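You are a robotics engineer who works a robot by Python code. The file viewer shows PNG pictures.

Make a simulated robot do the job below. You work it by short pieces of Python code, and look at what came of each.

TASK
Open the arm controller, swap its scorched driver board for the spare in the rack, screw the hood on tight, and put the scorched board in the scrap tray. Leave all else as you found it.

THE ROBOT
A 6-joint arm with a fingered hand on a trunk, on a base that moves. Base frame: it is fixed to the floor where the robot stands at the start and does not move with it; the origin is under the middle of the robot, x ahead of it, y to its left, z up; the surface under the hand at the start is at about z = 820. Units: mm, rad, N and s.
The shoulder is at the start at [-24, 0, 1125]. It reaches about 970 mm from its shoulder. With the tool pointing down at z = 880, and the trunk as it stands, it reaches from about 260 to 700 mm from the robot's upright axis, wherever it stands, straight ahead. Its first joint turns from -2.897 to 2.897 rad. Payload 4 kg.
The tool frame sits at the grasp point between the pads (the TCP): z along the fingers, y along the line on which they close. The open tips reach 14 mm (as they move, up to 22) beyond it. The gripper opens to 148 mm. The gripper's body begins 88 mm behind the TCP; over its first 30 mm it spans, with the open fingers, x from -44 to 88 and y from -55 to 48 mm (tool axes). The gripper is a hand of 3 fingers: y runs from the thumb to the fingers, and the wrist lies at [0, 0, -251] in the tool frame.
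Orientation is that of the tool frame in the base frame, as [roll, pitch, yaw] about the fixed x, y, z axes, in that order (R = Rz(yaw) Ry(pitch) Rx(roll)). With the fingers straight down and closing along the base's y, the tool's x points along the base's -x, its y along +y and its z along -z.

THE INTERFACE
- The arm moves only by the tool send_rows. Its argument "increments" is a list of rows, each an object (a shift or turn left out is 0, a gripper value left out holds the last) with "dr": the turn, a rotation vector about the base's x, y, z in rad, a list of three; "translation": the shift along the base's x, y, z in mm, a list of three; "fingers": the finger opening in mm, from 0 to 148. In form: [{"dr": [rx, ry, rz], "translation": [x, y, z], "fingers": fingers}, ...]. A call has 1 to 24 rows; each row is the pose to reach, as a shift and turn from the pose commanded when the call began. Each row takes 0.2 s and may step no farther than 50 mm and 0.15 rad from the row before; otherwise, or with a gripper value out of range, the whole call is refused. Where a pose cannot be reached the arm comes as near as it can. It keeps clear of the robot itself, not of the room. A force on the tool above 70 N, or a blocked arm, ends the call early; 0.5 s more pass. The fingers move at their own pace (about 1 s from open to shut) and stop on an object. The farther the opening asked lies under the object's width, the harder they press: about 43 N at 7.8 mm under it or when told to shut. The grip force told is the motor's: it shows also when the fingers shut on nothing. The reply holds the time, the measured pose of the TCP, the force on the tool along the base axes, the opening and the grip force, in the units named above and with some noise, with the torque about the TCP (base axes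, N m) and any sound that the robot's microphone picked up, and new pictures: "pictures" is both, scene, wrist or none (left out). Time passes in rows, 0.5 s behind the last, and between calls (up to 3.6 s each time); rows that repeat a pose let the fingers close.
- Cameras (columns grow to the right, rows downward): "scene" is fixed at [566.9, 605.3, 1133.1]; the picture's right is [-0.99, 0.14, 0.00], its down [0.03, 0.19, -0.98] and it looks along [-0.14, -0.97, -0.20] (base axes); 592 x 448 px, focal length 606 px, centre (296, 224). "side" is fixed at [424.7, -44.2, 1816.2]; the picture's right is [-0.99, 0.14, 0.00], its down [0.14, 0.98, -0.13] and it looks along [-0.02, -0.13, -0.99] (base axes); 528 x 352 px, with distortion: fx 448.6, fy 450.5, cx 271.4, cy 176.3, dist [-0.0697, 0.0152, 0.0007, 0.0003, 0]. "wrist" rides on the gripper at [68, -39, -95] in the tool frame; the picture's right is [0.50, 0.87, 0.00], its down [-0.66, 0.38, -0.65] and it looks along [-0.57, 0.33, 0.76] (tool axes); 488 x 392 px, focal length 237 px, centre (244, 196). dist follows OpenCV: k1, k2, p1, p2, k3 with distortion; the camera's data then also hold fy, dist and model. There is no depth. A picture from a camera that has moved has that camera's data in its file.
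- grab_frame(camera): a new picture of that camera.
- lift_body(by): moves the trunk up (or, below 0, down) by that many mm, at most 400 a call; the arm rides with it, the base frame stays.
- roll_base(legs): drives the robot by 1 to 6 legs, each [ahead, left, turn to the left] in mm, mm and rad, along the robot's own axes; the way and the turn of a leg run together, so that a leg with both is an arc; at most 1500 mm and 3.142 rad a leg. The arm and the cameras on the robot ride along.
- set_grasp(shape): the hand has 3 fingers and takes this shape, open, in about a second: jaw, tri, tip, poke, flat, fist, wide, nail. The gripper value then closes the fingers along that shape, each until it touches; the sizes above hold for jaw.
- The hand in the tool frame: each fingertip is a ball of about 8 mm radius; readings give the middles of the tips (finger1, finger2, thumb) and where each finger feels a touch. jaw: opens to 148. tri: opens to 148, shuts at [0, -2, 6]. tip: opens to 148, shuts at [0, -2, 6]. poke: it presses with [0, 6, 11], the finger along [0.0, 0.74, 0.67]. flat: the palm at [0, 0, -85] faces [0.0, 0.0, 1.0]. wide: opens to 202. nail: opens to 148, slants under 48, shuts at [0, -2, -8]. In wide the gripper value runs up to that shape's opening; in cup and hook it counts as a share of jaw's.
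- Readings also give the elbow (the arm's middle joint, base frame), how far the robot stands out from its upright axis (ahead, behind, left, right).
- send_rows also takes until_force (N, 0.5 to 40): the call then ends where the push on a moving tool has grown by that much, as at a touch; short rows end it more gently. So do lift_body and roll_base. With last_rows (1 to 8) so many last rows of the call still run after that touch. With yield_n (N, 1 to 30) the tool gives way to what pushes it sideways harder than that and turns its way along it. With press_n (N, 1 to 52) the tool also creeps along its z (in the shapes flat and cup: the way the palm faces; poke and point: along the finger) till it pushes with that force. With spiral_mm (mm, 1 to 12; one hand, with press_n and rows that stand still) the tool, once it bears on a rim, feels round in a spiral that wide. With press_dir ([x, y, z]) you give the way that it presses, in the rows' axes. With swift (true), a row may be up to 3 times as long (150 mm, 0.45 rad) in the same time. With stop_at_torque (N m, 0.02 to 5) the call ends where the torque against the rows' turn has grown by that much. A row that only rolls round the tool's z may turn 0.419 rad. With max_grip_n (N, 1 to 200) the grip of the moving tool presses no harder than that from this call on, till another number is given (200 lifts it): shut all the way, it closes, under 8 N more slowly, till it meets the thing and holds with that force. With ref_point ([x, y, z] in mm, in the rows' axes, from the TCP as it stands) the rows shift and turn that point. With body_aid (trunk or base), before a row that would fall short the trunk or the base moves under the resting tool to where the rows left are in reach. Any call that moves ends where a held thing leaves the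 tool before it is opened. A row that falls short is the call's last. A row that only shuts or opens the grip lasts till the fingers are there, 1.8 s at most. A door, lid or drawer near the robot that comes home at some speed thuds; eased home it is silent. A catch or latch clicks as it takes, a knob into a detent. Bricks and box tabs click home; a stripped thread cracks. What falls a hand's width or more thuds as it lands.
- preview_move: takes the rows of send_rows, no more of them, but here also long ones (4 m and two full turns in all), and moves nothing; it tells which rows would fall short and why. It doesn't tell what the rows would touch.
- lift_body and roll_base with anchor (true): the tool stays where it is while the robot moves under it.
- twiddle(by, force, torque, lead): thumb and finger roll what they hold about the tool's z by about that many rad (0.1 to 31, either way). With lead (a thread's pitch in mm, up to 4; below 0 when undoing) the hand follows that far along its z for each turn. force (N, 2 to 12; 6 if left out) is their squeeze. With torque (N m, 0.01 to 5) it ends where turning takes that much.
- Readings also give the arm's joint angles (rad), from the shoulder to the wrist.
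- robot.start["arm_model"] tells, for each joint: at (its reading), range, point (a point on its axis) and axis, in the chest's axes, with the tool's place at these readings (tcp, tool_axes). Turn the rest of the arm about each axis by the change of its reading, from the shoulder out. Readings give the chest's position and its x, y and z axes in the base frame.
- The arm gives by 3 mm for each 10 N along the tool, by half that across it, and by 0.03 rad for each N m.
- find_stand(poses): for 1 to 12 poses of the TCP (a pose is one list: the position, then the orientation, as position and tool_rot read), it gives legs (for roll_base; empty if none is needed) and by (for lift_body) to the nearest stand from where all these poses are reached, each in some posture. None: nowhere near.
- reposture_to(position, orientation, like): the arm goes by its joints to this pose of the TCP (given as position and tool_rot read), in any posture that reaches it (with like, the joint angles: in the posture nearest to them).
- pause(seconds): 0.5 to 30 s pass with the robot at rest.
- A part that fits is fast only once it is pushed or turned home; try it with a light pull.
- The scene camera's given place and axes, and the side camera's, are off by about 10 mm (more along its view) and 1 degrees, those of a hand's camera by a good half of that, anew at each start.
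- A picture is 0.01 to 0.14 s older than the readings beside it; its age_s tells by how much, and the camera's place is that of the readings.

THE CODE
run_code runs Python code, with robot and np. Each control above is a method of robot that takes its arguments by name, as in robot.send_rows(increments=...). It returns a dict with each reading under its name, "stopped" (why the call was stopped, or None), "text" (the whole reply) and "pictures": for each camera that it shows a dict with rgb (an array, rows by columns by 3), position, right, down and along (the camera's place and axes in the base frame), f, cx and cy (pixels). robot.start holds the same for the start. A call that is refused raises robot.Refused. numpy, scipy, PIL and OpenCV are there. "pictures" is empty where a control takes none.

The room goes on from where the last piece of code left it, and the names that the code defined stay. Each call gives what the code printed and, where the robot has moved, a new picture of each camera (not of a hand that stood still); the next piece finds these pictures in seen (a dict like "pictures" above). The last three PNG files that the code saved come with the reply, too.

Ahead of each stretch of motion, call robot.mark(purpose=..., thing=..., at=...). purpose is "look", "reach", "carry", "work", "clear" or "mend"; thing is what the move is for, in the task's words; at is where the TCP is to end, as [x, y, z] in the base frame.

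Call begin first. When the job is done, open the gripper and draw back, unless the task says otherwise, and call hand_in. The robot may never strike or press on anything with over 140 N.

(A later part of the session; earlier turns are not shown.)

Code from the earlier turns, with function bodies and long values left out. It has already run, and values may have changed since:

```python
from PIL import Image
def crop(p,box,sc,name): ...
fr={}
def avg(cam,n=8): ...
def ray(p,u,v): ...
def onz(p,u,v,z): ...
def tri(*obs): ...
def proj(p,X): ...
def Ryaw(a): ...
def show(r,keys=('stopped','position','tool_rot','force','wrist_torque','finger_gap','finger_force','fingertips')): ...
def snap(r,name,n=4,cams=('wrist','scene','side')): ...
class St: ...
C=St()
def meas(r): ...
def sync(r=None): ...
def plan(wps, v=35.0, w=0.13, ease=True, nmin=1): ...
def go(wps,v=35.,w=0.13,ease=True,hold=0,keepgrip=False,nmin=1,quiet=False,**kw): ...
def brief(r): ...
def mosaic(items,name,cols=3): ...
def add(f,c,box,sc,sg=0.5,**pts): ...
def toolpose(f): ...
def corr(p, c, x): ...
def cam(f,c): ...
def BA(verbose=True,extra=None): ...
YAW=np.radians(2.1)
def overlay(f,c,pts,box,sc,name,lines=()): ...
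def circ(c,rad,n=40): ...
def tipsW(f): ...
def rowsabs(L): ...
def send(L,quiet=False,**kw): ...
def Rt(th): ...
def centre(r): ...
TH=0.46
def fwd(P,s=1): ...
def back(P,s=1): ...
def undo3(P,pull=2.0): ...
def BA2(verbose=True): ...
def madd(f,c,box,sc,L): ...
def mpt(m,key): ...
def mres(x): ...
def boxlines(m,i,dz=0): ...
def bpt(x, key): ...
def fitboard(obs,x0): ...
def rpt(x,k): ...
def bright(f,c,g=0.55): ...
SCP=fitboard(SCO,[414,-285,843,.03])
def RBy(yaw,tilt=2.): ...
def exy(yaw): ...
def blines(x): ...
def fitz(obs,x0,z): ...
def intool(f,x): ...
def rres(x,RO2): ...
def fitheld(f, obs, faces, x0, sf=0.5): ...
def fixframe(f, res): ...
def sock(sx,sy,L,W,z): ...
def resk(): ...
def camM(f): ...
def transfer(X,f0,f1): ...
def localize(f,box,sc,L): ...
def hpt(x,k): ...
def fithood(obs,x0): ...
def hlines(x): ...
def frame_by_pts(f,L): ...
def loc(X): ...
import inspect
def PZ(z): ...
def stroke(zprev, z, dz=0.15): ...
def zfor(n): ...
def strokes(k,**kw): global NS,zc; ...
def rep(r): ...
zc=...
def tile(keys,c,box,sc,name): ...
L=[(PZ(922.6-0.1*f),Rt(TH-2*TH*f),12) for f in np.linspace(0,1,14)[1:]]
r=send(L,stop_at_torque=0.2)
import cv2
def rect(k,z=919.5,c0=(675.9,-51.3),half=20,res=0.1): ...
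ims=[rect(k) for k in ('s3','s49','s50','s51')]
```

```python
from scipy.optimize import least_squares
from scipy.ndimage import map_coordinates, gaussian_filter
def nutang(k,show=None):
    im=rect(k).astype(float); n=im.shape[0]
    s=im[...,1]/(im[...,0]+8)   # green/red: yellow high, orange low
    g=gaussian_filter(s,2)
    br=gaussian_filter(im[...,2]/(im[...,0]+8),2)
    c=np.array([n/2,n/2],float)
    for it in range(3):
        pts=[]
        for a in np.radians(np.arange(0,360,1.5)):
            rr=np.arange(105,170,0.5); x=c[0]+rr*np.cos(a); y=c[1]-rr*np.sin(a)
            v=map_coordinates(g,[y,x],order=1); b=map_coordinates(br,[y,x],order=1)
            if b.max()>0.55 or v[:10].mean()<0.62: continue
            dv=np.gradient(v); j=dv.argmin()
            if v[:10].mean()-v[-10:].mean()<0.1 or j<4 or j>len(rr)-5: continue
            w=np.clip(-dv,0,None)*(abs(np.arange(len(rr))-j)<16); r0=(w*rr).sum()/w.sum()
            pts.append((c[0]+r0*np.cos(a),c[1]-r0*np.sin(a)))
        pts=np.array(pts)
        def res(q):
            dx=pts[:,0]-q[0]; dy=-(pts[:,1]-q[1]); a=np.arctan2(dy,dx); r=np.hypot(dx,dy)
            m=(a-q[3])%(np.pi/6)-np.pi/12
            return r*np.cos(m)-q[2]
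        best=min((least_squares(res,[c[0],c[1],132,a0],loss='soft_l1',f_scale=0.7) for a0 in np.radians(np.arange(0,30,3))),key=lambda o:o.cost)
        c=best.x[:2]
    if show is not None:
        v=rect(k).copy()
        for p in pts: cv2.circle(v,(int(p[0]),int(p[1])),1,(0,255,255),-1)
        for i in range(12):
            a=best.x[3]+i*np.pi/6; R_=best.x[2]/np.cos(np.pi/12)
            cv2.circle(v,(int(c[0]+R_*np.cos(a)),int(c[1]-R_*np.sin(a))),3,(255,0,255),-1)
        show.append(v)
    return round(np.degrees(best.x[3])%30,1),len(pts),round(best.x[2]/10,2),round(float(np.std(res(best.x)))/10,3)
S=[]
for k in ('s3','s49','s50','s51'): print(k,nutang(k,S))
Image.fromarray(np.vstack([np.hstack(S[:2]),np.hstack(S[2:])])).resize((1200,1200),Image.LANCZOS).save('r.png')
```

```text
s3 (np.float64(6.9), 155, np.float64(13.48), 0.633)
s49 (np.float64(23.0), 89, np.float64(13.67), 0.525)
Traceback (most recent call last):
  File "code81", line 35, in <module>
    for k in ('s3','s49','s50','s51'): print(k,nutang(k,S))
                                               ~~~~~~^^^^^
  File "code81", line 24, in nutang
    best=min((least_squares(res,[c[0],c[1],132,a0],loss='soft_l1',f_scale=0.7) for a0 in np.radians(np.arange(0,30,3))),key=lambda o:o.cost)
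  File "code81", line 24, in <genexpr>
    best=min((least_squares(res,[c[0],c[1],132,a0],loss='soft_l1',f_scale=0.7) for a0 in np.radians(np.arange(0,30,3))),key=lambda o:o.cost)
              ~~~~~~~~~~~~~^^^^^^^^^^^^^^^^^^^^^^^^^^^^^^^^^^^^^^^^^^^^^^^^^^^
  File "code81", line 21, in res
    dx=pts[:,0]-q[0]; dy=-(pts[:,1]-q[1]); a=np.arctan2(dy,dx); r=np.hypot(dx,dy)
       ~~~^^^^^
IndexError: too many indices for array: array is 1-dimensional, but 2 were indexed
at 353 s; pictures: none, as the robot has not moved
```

```python
def nutang2(k,arcs,c0,show=None):
    im=rect(k).astype(float)
    s=gaussian_filter(im[...,1]/(im[...,0]+8),1.5)
    lum=gaussian_filter(im,(1.5,1.5,0))
    c=np.array(c0,float)
    for it in range(3):
        pts=[]
        for a in np.radians(np.concatenate([np.arange(u,v,1.) for u,v in arcs])):
            rr=np.arange(118,152,0.5); x=c[0]+rr*np.cos(a); y=c[1]-rr*np.sin(a)
            V=np.stack([map_coordinates(lum[...,i],[y,x],order=1) for i in range(3)],1)
            u=V[-4:].mean(0)-V[:4].mean(0)
            if np.linalg.norm(u)<20: continue
            t=(V-V[:4].mean(0))@u/(u@u)
            r0=rr[-1]-np.clip(t,0,1).sum()*0.5
            pts.append((c[0]+r0*np.cos(a),c[1]-r0*np.sin(a)))
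        pts=np.array(pts)
        def res(q):
            dx=pts[:,0]-q[0]; dy=-(pts[:,1]-q[1]); a=np.arctan2(dy,dx); r=np.hypot(dx,dy)
            m=(a-q[3])%(np.pi/6)-np.pi/12
            return np.r_[r*np.cos(m)-q[2],(q[2]-133)*0.5]
        best=min((least_squares(res,[c[0],c[1],132,a0],loss='soft_l1',f_scale=0.7) for a0 in np.radians(np.arange(0,30,3))),key=lambda o:o.cost)
        c=best.x[:2]
    if show is not None:
        v=rect(k).copy()
        for p in pts: cv2.circle(v,(int(p[0]),int(p[1])),1,(0,255,255),-1)
        for i in range(12):
            a=best.x[3]+i*np.pi/6; R_=best.x[2]/np.cos(np.pi/12)
            cv2.circle(v,(int(c[0]+R_*np.cos(a)),int(c[1]-R_*np.sin(a))),3,(255,0,255),-1)
        show.append(v)
    return round(np.degrees(best.x[3])%30,1),len(pts),round(best.x[2]/10,2),round(float(np.std(res(best.x)))/10,3),c.round(1)
S=[]
print(nutang2('s3',[(195,290),(-30,30)],(193,200),S))
print(nutang2('s49',[(182,250),(-35,15)],(202,220),S))
print(nutang2('s50',[(232,295),(5,55),(125,170)],(214,210),S))
print(nutang2('s51',[(190,246),(-40,5)],(199,210),S))
Image.fromarray(np.vstack([np.hstack(S[:2]),np.hstack(S[2:])])).resize((1200,1200),Image.LANCZOS).save('r.png')
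```

```text
(np.float64(10.4), 155, np.float64(13.26), 0.14, array([195.6, 205.7]))
(np.float64(28.5), 118, np.float64(13.01), 0.309, array([200.9, 231.5]))
(np.float64(24.6), 158, np.float64(13.71), 0.177, array([210.5, 208.7]))
(np.float64(24.5), 101, np.float64(13.12), 0.29, array([197. , 219.1]))
at 353 s; pictures: r.png
```

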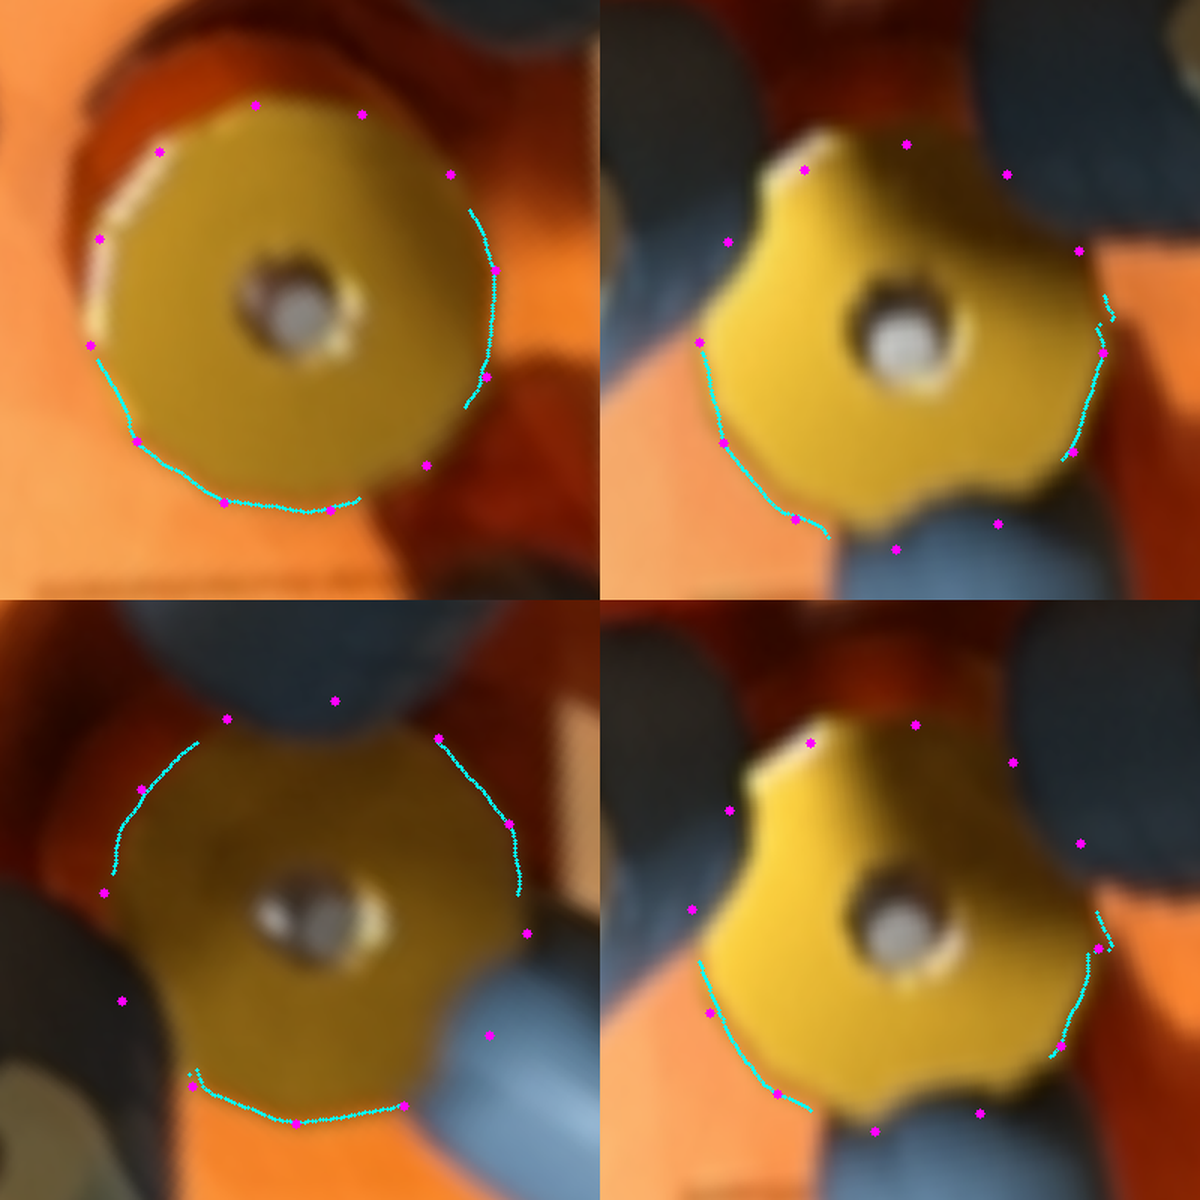

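```python
th0=1.204-(-np.pi/2+YAW+np.pi)
print(th0, Rt(0).as_euler('xyz'))
th0=1.204-Rt(0).as_euler('xyz')[2]
C.p=np.array([676.9,-51.1,922.6])
robot.mark(purpose='work',thing='thumb nut of the hood',at=[676.6,-51.1,922.6])
L=[(np.array([676.9-0.3*f,-51.1,922.6]),Rt(th0-0.16*f),12) for f in (0.25,0.5,0.75,1,1,1)]
r=send(L,stop_at_torque=0.12)
d=snap(r,'s52',4,cams=('wrist','scene'))
tile(['s51','s52'],'wrist',(200,145,280,220),8,'t2.png')
tile(['s49','s51','s52'],'scene',(90,283,130,318),10,'t.png')
Image.fromarray(np.hstack([rect('s51'),rect('s52')])).resize((1400,700),Image.LANCZOS).save('r.png')
```

```text
-0.40344824108677746 [3.1416 0.     1.6074]
t: 354.7 | position: [672.0, -51.4, 923.9] | tool_rot: [-3.137, 0.006, 1.043] | force: [-9.3, 2.0, 2.6] | mean force: [-7.58, 2.24, 1.85] | wrist_torque: [-0.1, 0.14, -0.12] | finger_gap: 26.3 | finger_force: 16.1 | fingertips: [[19.1, 7.5, 3.8], [-13.2, -7.0, 0.1], [0.2, -15.5, 3.5]] | touch: [[13.6, 4.4, 5.4], [-10.4, -5.5, 6.0], [0.9, -10.7, 3.9]] | joints allow a turn about the tool's z of: [2.443, -3.491]
at 355 s; pictures: scene, wrist, side, t2.png, t.png, r.png
```

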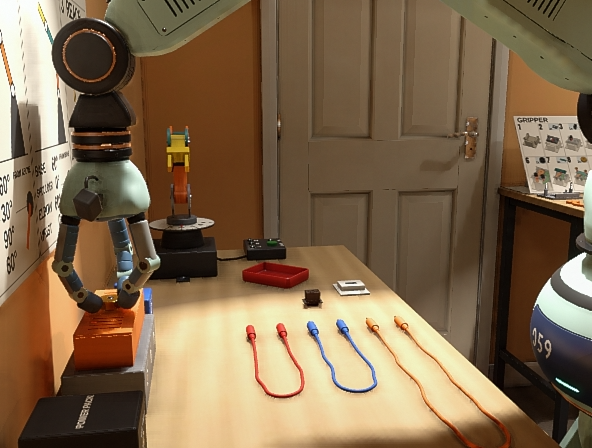

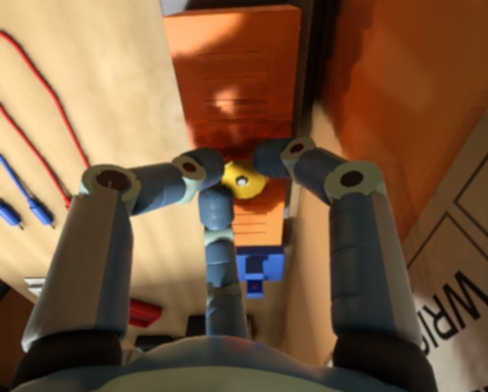

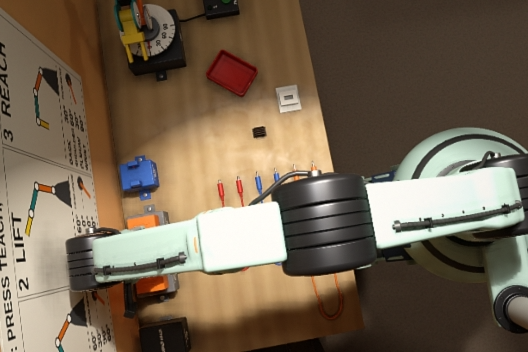

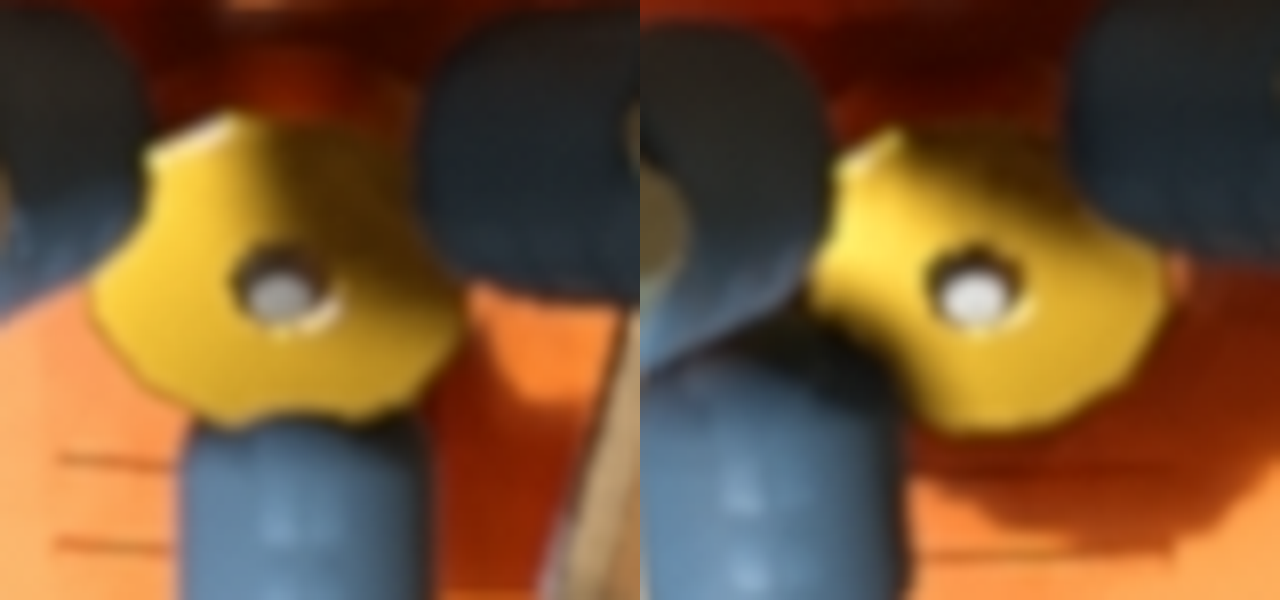

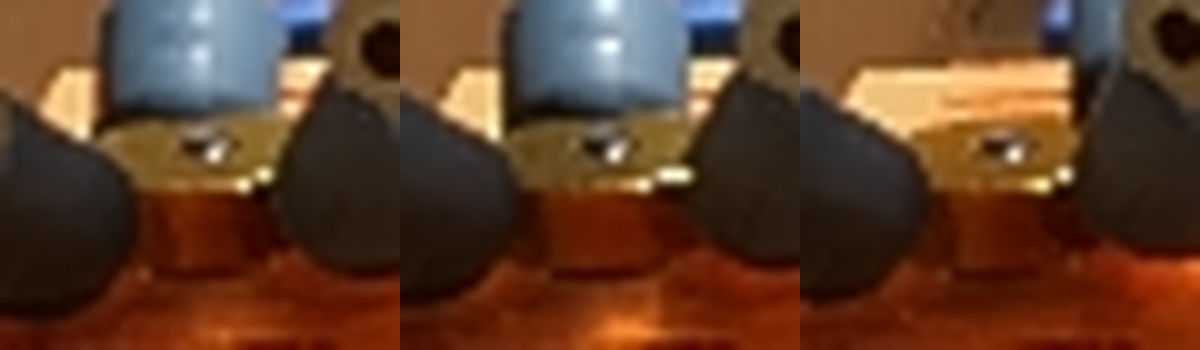

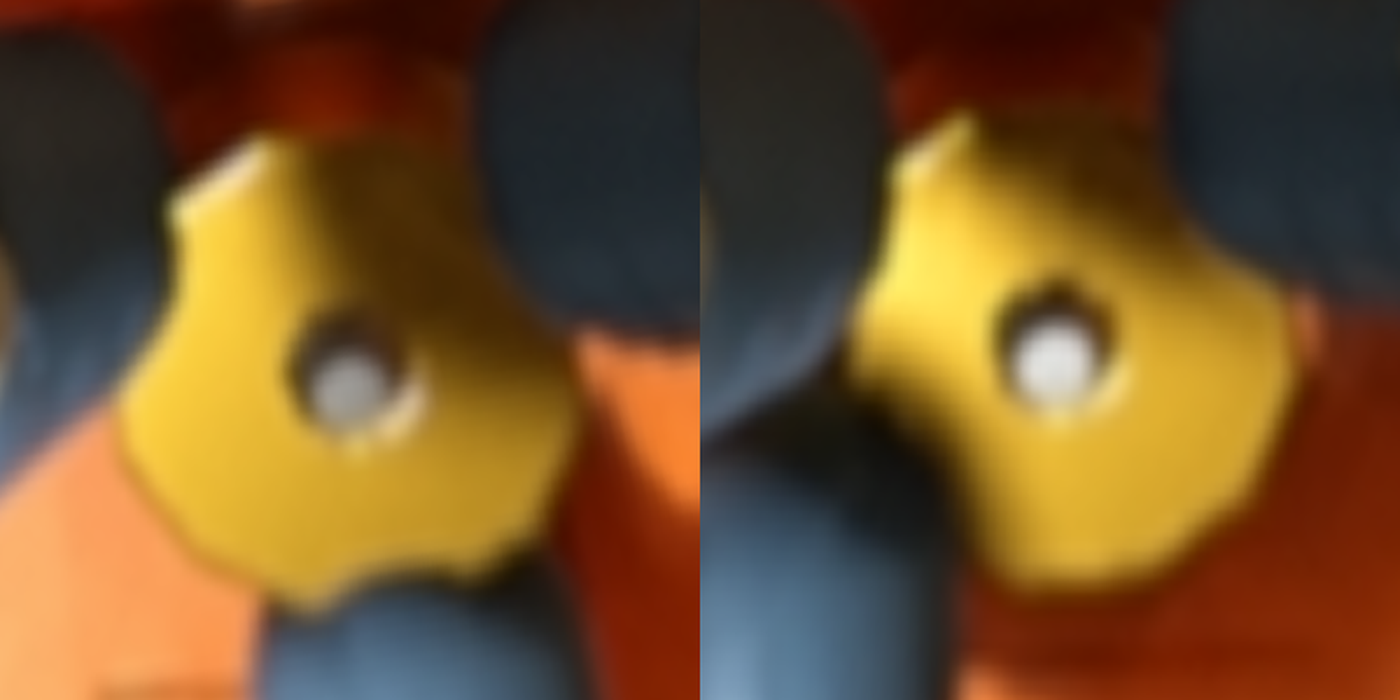

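```python
robot.mark(purpose='mend',thing='thumb nut of the hood',at=[676.4,-51.1,922.6])
P=C.p.copy(); th1=th0-0.16
L=[(P,Rt(th1),38)]+[(P,Rt(th1+(TH-th1)*f),38) for f in (0.25,0.5,0.75,1)]
r=send(L)
d=snap(r,'s53',4,cams=('wrist','scene'))
tile(['s50','s53'],'wrist',(190,135,290,230),7,'t2.png')
tile(['s3','s51','s53'],'scene',(90,283,130,318),10,'t.png')
Image.fromarray(np.hstack([rect('s3'),rect('s53')])).resize((1400,700),Image.LANCZOS).save('r.png')
```

```text
t: 357.7 | position: [676.8, -51.8, 921.6] | tool_rot: [-3.141, -0.001, 2.065] | force: [-1.0, -1.1, 0.7] | wrist_torque: [0.01, -0.04, 0.02] | finger_gap: 38.8 | finger_force: 0.0 | fingertips: [[23.6, 14.0, 6.4], [-23.8, 14.4, 6.6], [-0.3, -27.2, 6.1]] | touch: [-, [-22.3, 12.9, 15.3], -] | joints allow a turn about the tool's z of: [3.491, -2.443]
at 358 s; pictures: scene, wrist, side, t2.png, t.png, r.png
```

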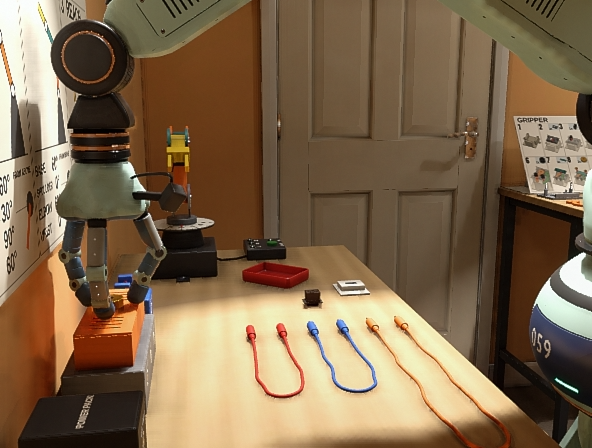

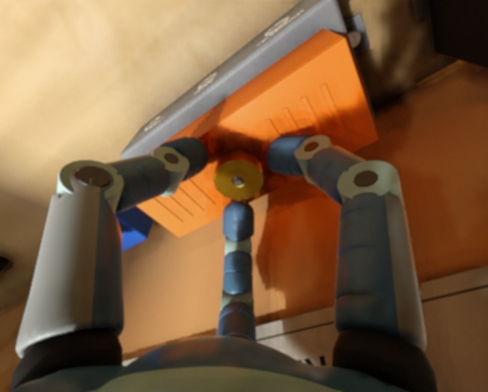

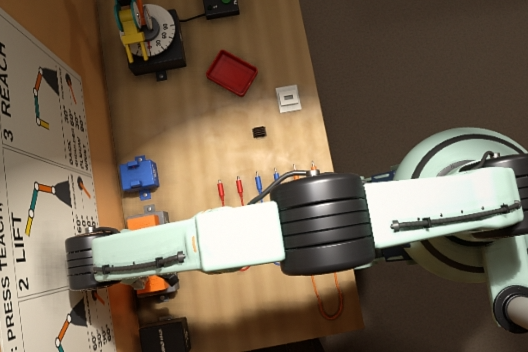

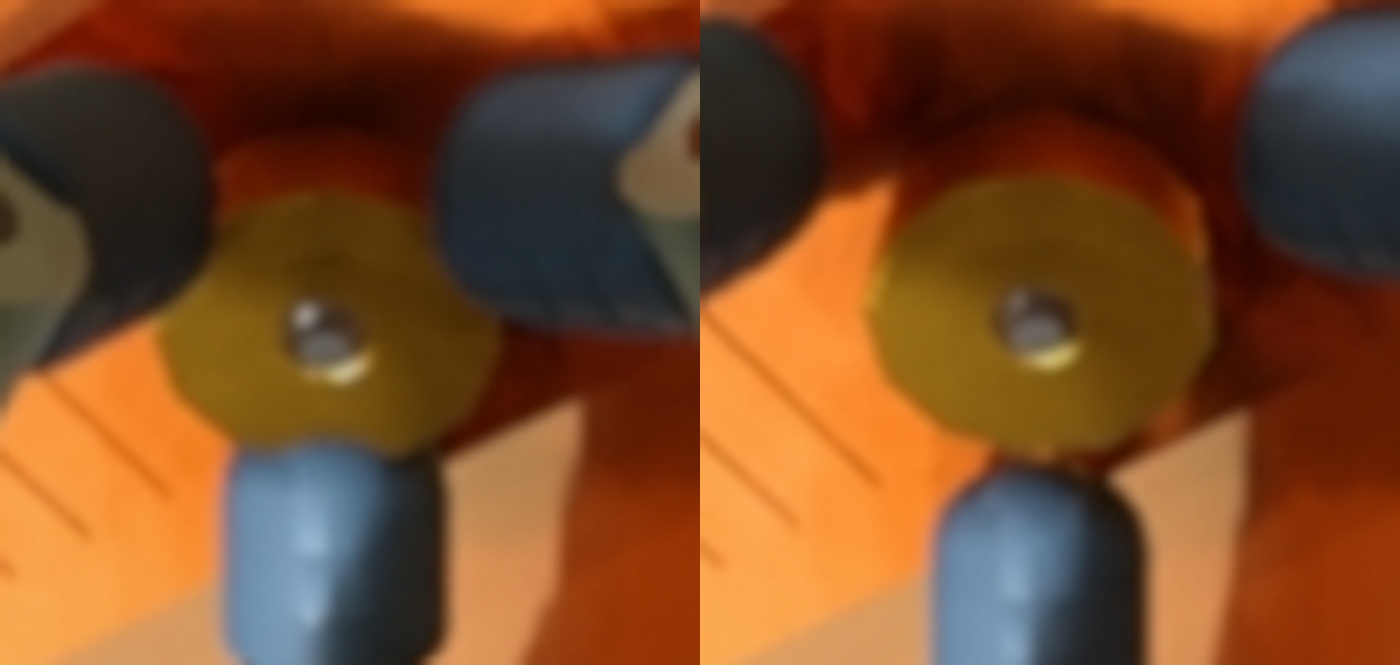

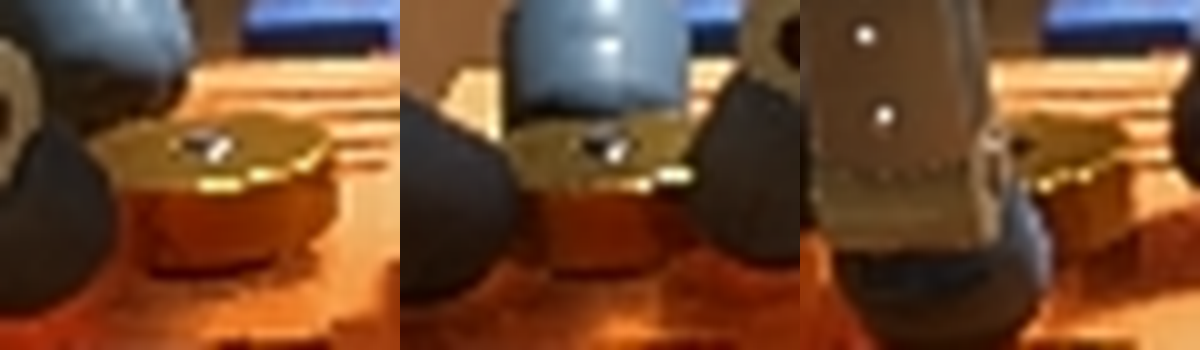

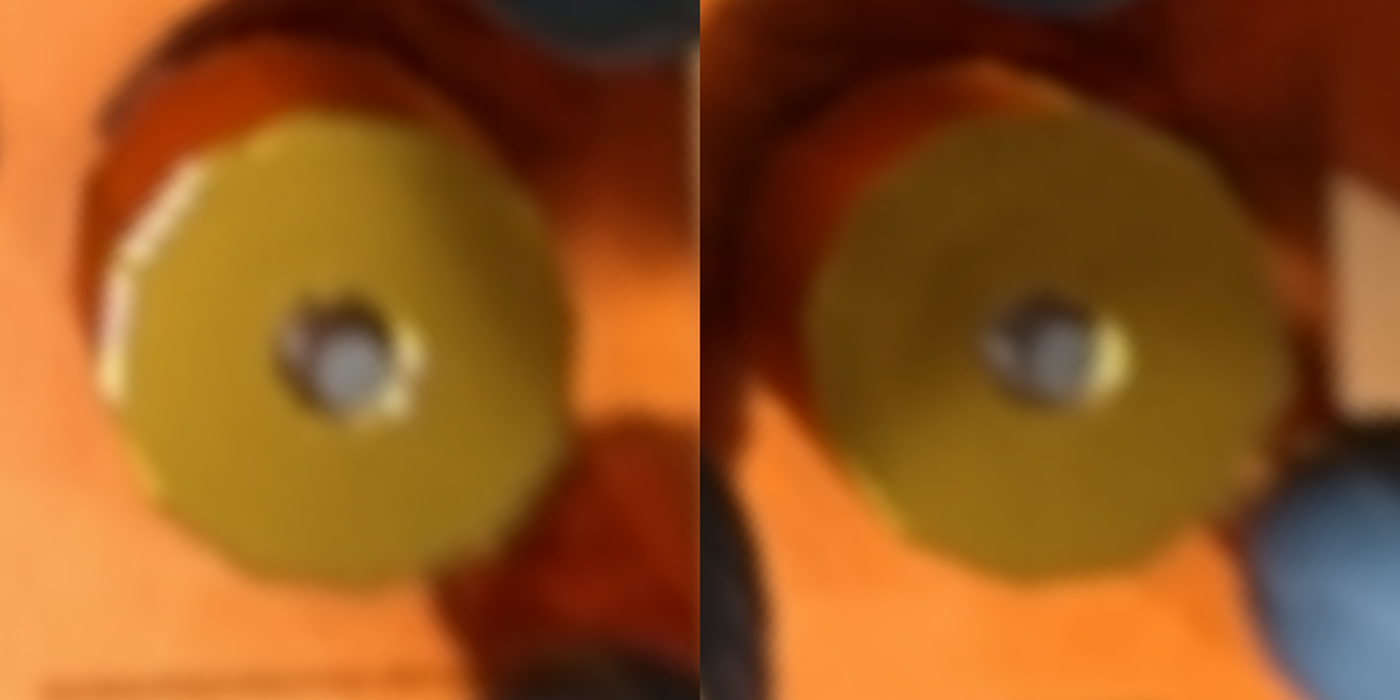

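```python
robot.mark(purpose='work',thing='thumb nut of the hood',at=[676.3,-51.0,923.2])
P=C.p+[-0.3,0.1,0.6]
r=send([(P,Rt(TH),30),(P,Rt(TH),16),(P,Rt(TH),16)],max_grip_n=12)
d=snap(r,'s54',4,cams=('wrist','scene'))
th=TH; keys=['s54']
for i in range(3):
    L=[(P,Rt(th-0.2*f),16) for f in (1/3,2/3,1)]; th-=0.2
    r=send(L,stop_at_torque=0.25)
    k='s%d'%(55+i); keys.append(k); snap(r,k,4,cams=('wrist','scene'))
    if r['stopped']: break
ims=[rect(k) for k in keys]
while len(ims)<4: ims.append(ims[-1]*0)
Image.fromarray(np.vstack([np.hstack(ims[:2]),np.hstack(ims[2:])])).resize((1200,1200),Image.LANCZOS).save('r.png')
tile(keys,'scene',(90,283,130,318),10,'t.png')
```

```text
t: 358.9 | position: [677.1, -51.4, 921.3] | tool_rot: [-3.139, -0.003, 2.065] | force: [2.2, 1.1, -1.2] | mean force: [1.34, 1.12, -0.06] | wrist_torque: [0.01, -0.01, 0.03] | finger_gap: 31.8 | finger_force: 12.5 | fingertips: [[15.7, 10.5, 4.3], [-15.5, 9.3, 2.4], [0.3, -19.4, 4.1]] | touch: [[11.5, 5.5, 3.6], [-12.6, 5.1, 3.5], [0.1, -12.6, 3.5]] | joints allow a turn about the tool's z of: [3.491, -2.443]
t: 360.0 | position: [677.2, -52.0, 921.4] | tool_rot: [-3.141, -0.001, 1.869] | force: [0.5, -1.4, 0.9] | wrist_torque: [-0.02, 0.0, 0.14] | finger_gap: 31.2 | finger_force: 12.2 | fingertips: [[18.5, 7.7, 3.6], [-15.5, 10.4, 4.6], [0.3, -19.4, 4.1]] | touch: [[13.3, 4.9, 4.7], [-10.1, 8.0, 4.6], [1.3, -13.6, 4.2]] | joints allow a turn about the tool's z of: [3.142, -2.618]
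t: 361.0 | position: [676.0, -51.4, 921.3] | tool_rot: [-3.14, -0.002, 1.668] | force: [-1.2, 0.1, -0.9] | wrist_torque: [0.02, 0.02, 0.11] | finger_gap: 31.6 | finger_force: 11.5 | fingertips: [[17.0, 8.5, 3.9], [-16.4, 9.4, 3.8], [0.3, -19.4, 4.1]] | touch: [[11.8, 5.7, 3.7], [-11.1, 7.2, 3.2], [0.3, -14.3, 4.7]] | joints allow a turn about the tool's z of: [2.967, -2.793]
t: 362.0 | position: [675.9, -49.9, 923.7] | tool_rot: [-3.139, 0.0, 1.467] | force: [0.3, 2.9, 0.4] | wrist_torque: [-0.05, -0.04, 0.14] | finger_gap: 29.9 | finger_force: 12.2 | fingertips: [[15.8, 7.6, 3.2], [-16.0, 11.4, 4.7], [0.3, -19.4, 4.1]] | touch: [[10.8, 6.7, 2.9], [-10.6, 6.7, 4.3], [-0.9, -13.2, 3.8]] | joints allow a turn about the tool's z of: [2.793, -3.142]
at 362 s; pictures: scene, wrist, side, r.png, t.png
```

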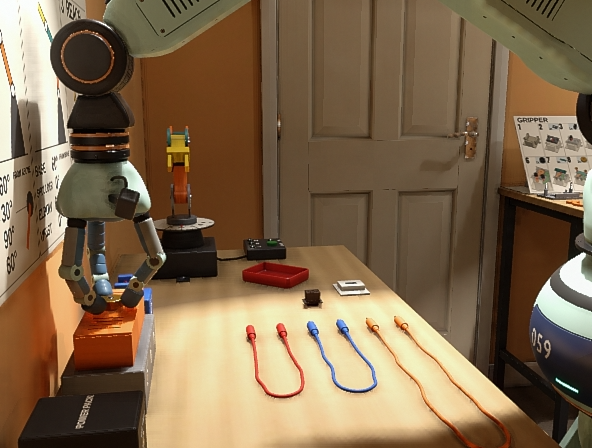

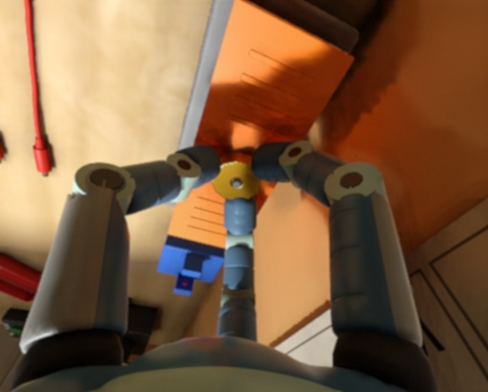

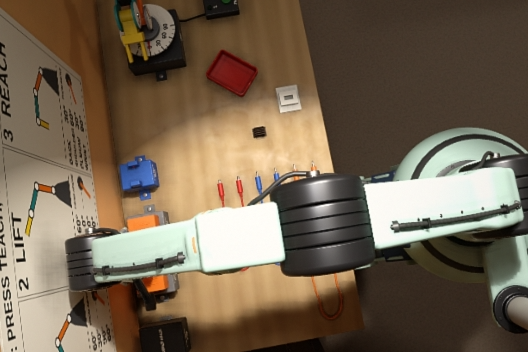

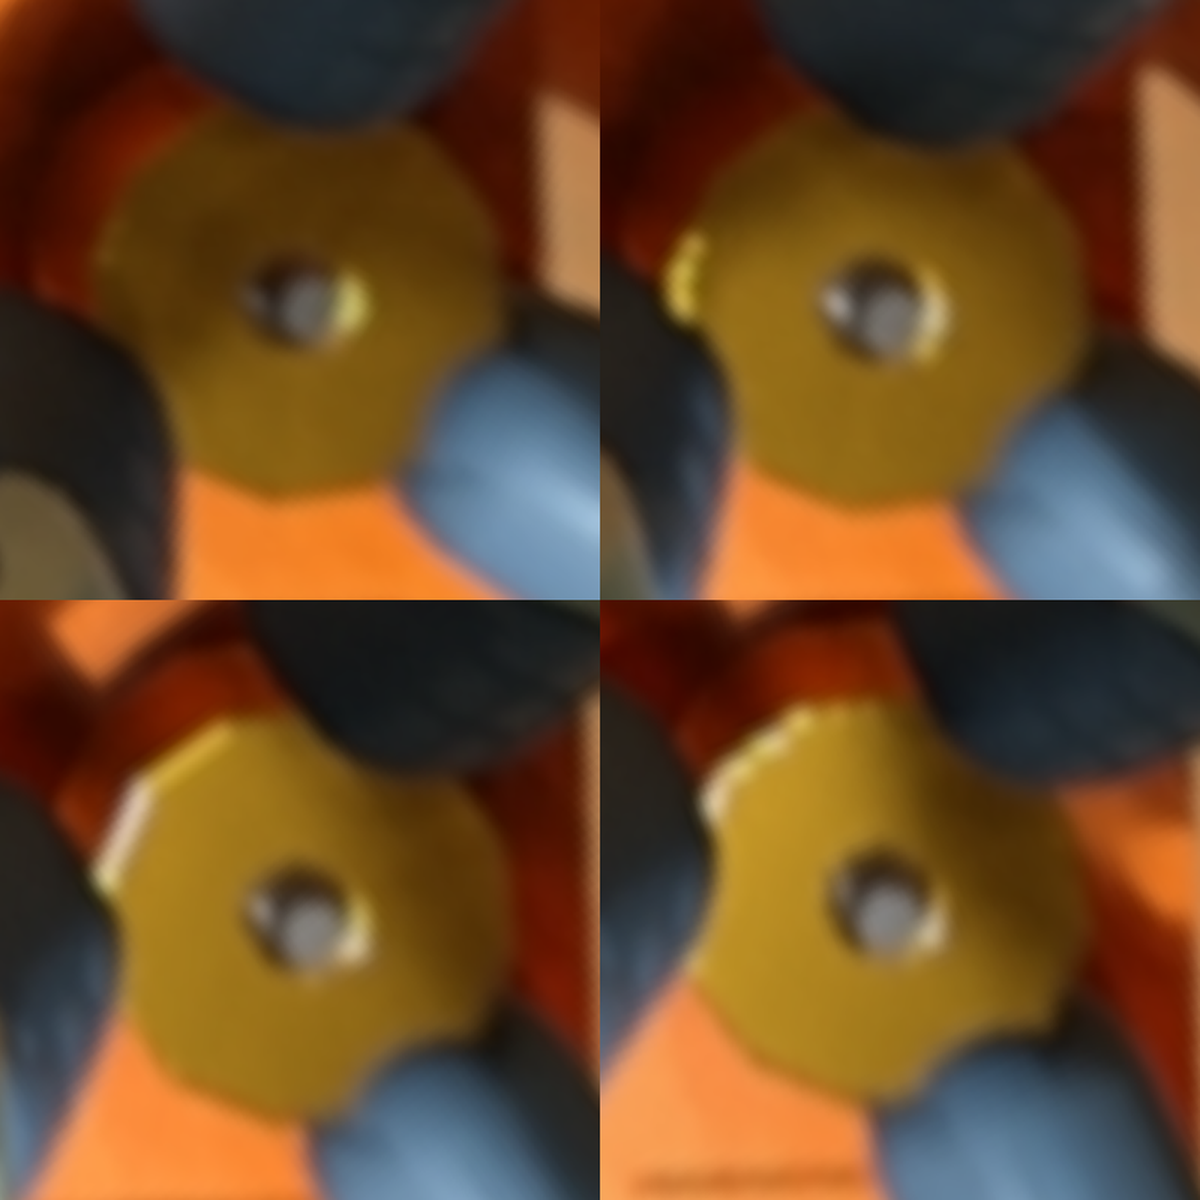

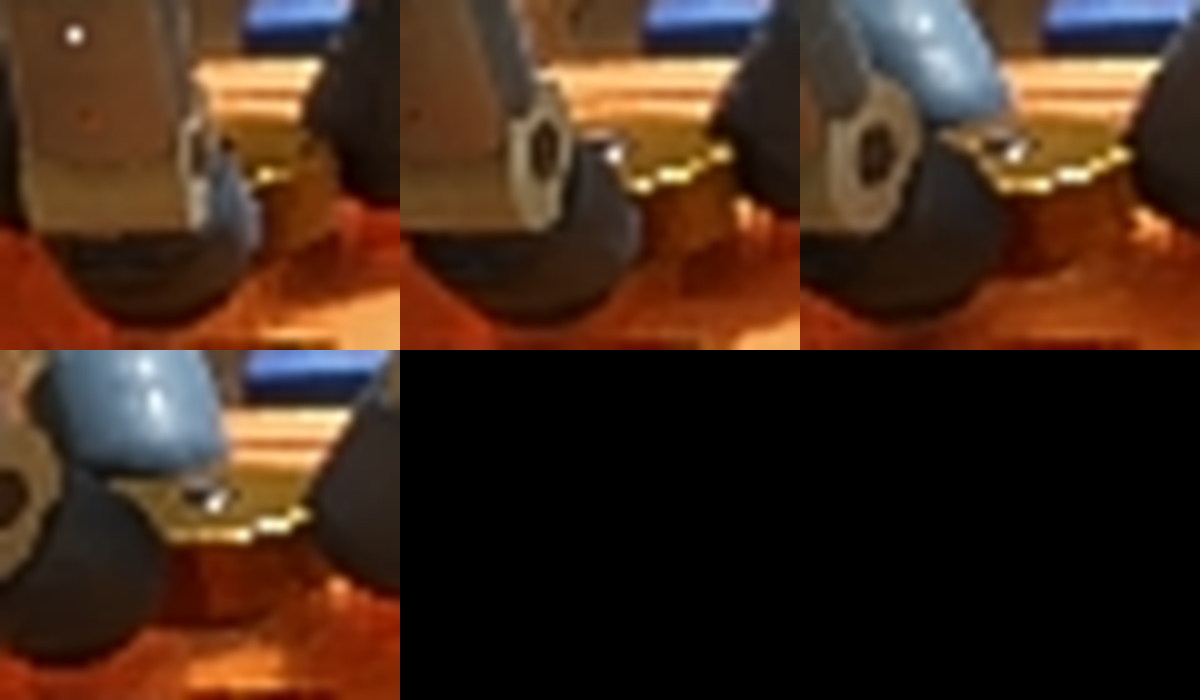

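```python
for k in ('s3','s4','s5','s6','s7','s8'):
    print(k, ' | '.join(l for l in fr[k]['r']['text'].split('\n') if not l.startswith(('joint','elbow','trunk','robot x','stands','chest'))))
import linecache
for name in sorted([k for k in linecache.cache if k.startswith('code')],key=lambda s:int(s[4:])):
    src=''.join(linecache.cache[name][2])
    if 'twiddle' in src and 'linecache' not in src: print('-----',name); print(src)
```

```text
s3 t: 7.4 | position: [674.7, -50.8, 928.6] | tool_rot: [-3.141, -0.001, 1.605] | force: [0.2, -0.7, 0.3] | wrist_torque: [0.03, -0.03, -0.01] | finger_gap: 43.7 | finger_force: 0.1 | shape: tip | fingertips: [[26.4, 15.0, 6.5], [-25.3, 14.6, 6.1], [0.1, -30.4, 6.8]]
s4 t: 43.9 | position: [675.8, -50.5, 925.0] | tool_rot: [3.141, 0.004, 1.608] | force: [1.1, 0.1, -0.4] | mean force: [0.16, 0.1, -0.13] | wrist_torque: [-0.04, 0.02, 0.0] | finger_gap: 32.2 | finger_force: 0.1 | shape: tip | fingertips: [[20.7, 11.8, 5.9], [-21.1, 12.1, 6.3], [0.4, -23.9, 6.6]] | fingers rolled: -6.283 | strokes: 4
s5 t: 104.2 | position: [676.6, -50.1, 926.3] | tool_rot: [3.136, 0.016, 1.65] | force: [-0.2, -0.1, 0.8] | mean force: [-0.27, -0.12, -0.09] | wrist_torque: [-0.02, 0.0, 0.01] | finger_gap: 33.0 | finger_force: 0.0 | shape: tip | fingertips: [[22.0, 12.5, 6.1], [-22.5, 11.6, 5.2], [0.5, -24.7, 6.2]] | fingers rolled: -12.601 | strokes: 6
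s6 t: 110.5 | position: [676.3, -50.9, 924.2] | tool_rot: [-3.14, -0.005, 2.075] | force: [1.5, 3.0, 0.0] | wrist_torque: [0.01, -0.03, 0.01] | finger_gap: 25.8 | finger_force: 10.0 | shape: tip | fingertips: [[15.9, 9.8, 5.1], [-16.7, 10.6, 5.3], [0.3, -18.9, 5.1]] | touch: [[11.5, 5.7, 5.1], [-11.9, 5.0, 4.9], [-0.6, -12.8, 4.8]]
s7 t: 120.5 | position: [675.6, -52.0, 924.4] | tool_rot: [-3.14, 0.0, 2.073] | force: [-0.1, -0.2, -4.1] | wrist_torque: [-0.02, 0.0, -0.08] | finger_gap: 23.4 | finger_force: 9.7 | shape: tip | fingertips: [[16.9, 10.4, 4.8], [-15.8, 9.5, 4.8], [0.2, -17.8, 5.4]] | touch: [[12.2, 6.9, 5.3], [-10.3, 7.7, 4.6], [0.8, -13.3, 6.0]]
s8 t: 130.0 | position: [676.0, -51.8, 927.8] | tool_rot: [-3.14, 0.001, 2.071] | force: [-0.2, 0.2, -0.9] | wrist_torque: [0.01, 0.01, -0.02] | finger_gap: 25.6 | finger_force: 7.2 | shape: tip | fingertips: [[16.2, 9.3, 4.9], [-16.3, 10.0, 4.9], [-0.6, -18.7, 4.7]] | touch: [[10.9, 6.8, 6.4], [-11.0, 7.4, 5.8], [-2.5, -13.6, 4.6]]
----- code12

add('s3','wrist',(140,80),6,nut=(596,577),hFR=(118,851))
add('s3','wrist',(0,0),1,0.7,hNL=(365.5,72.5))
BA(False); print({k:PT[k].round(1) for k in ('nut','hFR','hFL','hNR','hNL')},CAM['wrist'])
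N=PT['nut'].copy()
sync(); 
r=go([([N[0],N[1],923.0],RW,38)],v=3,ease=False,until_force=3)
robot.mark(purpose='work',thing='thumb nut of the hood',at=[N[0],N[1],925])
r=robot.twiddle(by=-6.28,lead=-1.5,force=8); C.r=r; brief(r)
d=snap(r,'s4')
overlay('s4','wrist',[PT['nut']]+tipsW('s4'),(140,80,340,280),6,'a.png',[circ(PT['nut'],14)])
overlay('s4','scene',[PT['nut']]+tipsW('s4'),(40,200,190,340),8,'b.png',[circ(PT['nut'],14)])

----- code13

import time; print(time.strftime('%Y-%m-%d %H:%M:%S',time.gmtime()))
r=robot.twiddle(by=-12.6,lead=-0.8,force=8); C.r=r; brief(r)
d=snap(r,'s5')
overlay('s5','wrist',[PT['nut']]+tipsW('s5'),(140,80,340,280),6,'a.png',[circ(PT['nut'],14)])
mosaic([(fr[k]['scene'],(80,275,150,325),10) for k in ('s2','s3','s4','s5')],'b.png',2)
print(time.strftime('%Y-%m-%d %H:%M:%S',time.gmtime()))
at 362 s; pictures: none, as the robot has not moved
```

```python
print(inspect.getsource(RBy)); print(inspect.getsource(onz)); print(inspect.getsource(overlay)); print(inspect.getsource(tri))
print(SCP)
print(RBy(0.044,2).as_euler('xyz'), C.R.as_euler('xyz'), C.p)
names=sorted([k for k in linecache.cache if k.startswith('code')],key=lambda s:int(s[4:]))
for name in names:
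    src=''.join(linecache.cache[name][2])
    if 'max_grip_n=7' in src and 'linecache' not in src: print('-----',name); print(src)
d=snap(C.r,'s58',6,cams=('scene','side'))
crop(d['side'],(195,35,320,150),9,'sd.png')
crop(d['scene'],(230,240,390,320),8,'sc.png')
```

```text
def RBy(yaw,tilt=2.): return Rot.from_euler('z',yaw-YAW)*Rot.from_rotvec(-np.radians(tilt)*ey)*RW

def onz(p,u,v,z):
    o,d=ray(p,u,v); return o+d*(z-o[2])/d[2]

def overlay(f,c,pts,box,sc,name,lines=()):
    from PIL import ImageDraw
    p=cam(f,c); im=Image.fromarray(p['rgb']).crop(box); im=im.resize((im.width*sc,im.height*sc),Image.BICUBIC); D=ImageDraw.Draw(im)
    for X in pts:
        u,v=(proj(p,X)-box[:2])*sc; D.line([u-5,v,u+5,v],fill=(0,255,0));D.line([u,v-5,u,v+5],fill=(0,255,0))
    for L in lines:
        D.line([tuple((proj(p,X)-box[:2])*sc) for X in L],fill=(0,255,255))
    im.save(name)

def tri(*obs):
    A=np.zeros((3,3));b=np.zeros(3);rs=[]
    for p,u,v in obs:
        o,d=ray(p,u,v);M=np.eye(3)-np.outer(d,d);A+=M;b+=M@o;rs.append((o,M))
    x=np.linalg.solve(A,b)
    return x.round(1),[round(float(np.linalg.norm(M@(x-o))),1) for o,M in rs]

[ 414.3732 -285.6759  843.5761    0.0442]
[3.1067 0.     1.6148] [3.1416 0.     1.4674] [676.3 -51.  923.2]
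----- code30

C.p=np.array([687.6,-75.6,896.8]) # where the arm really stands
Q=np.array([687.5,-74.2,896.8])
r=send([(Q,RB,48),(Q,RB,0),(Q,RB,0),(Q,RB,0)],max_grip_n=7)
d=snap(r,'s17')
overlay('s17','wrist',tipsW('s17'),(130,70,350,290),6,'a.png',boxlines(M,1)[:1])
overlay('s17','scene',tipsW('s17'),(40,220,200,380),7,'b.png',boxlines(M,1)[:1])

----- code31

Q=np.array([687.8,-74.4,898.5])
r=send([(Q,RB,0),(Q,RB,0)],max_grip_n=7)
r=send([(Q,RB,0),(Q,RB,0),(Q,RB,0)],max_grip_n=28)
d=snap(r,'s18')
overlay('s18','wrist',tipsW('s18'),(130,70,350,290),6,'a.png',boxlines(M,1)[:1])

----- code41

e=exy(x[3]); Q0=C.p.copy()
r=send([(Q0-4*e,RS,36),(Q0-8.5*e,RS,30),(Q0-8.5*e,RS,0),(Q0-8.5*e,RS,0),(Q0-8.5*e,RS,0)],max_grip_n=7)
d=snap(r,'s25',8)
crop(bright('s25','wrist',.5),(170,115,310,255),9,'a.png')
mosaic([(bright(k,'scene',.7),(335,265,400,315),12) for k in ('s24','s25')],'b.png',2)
at 362 s; pictures: sd.png, sc.png
```

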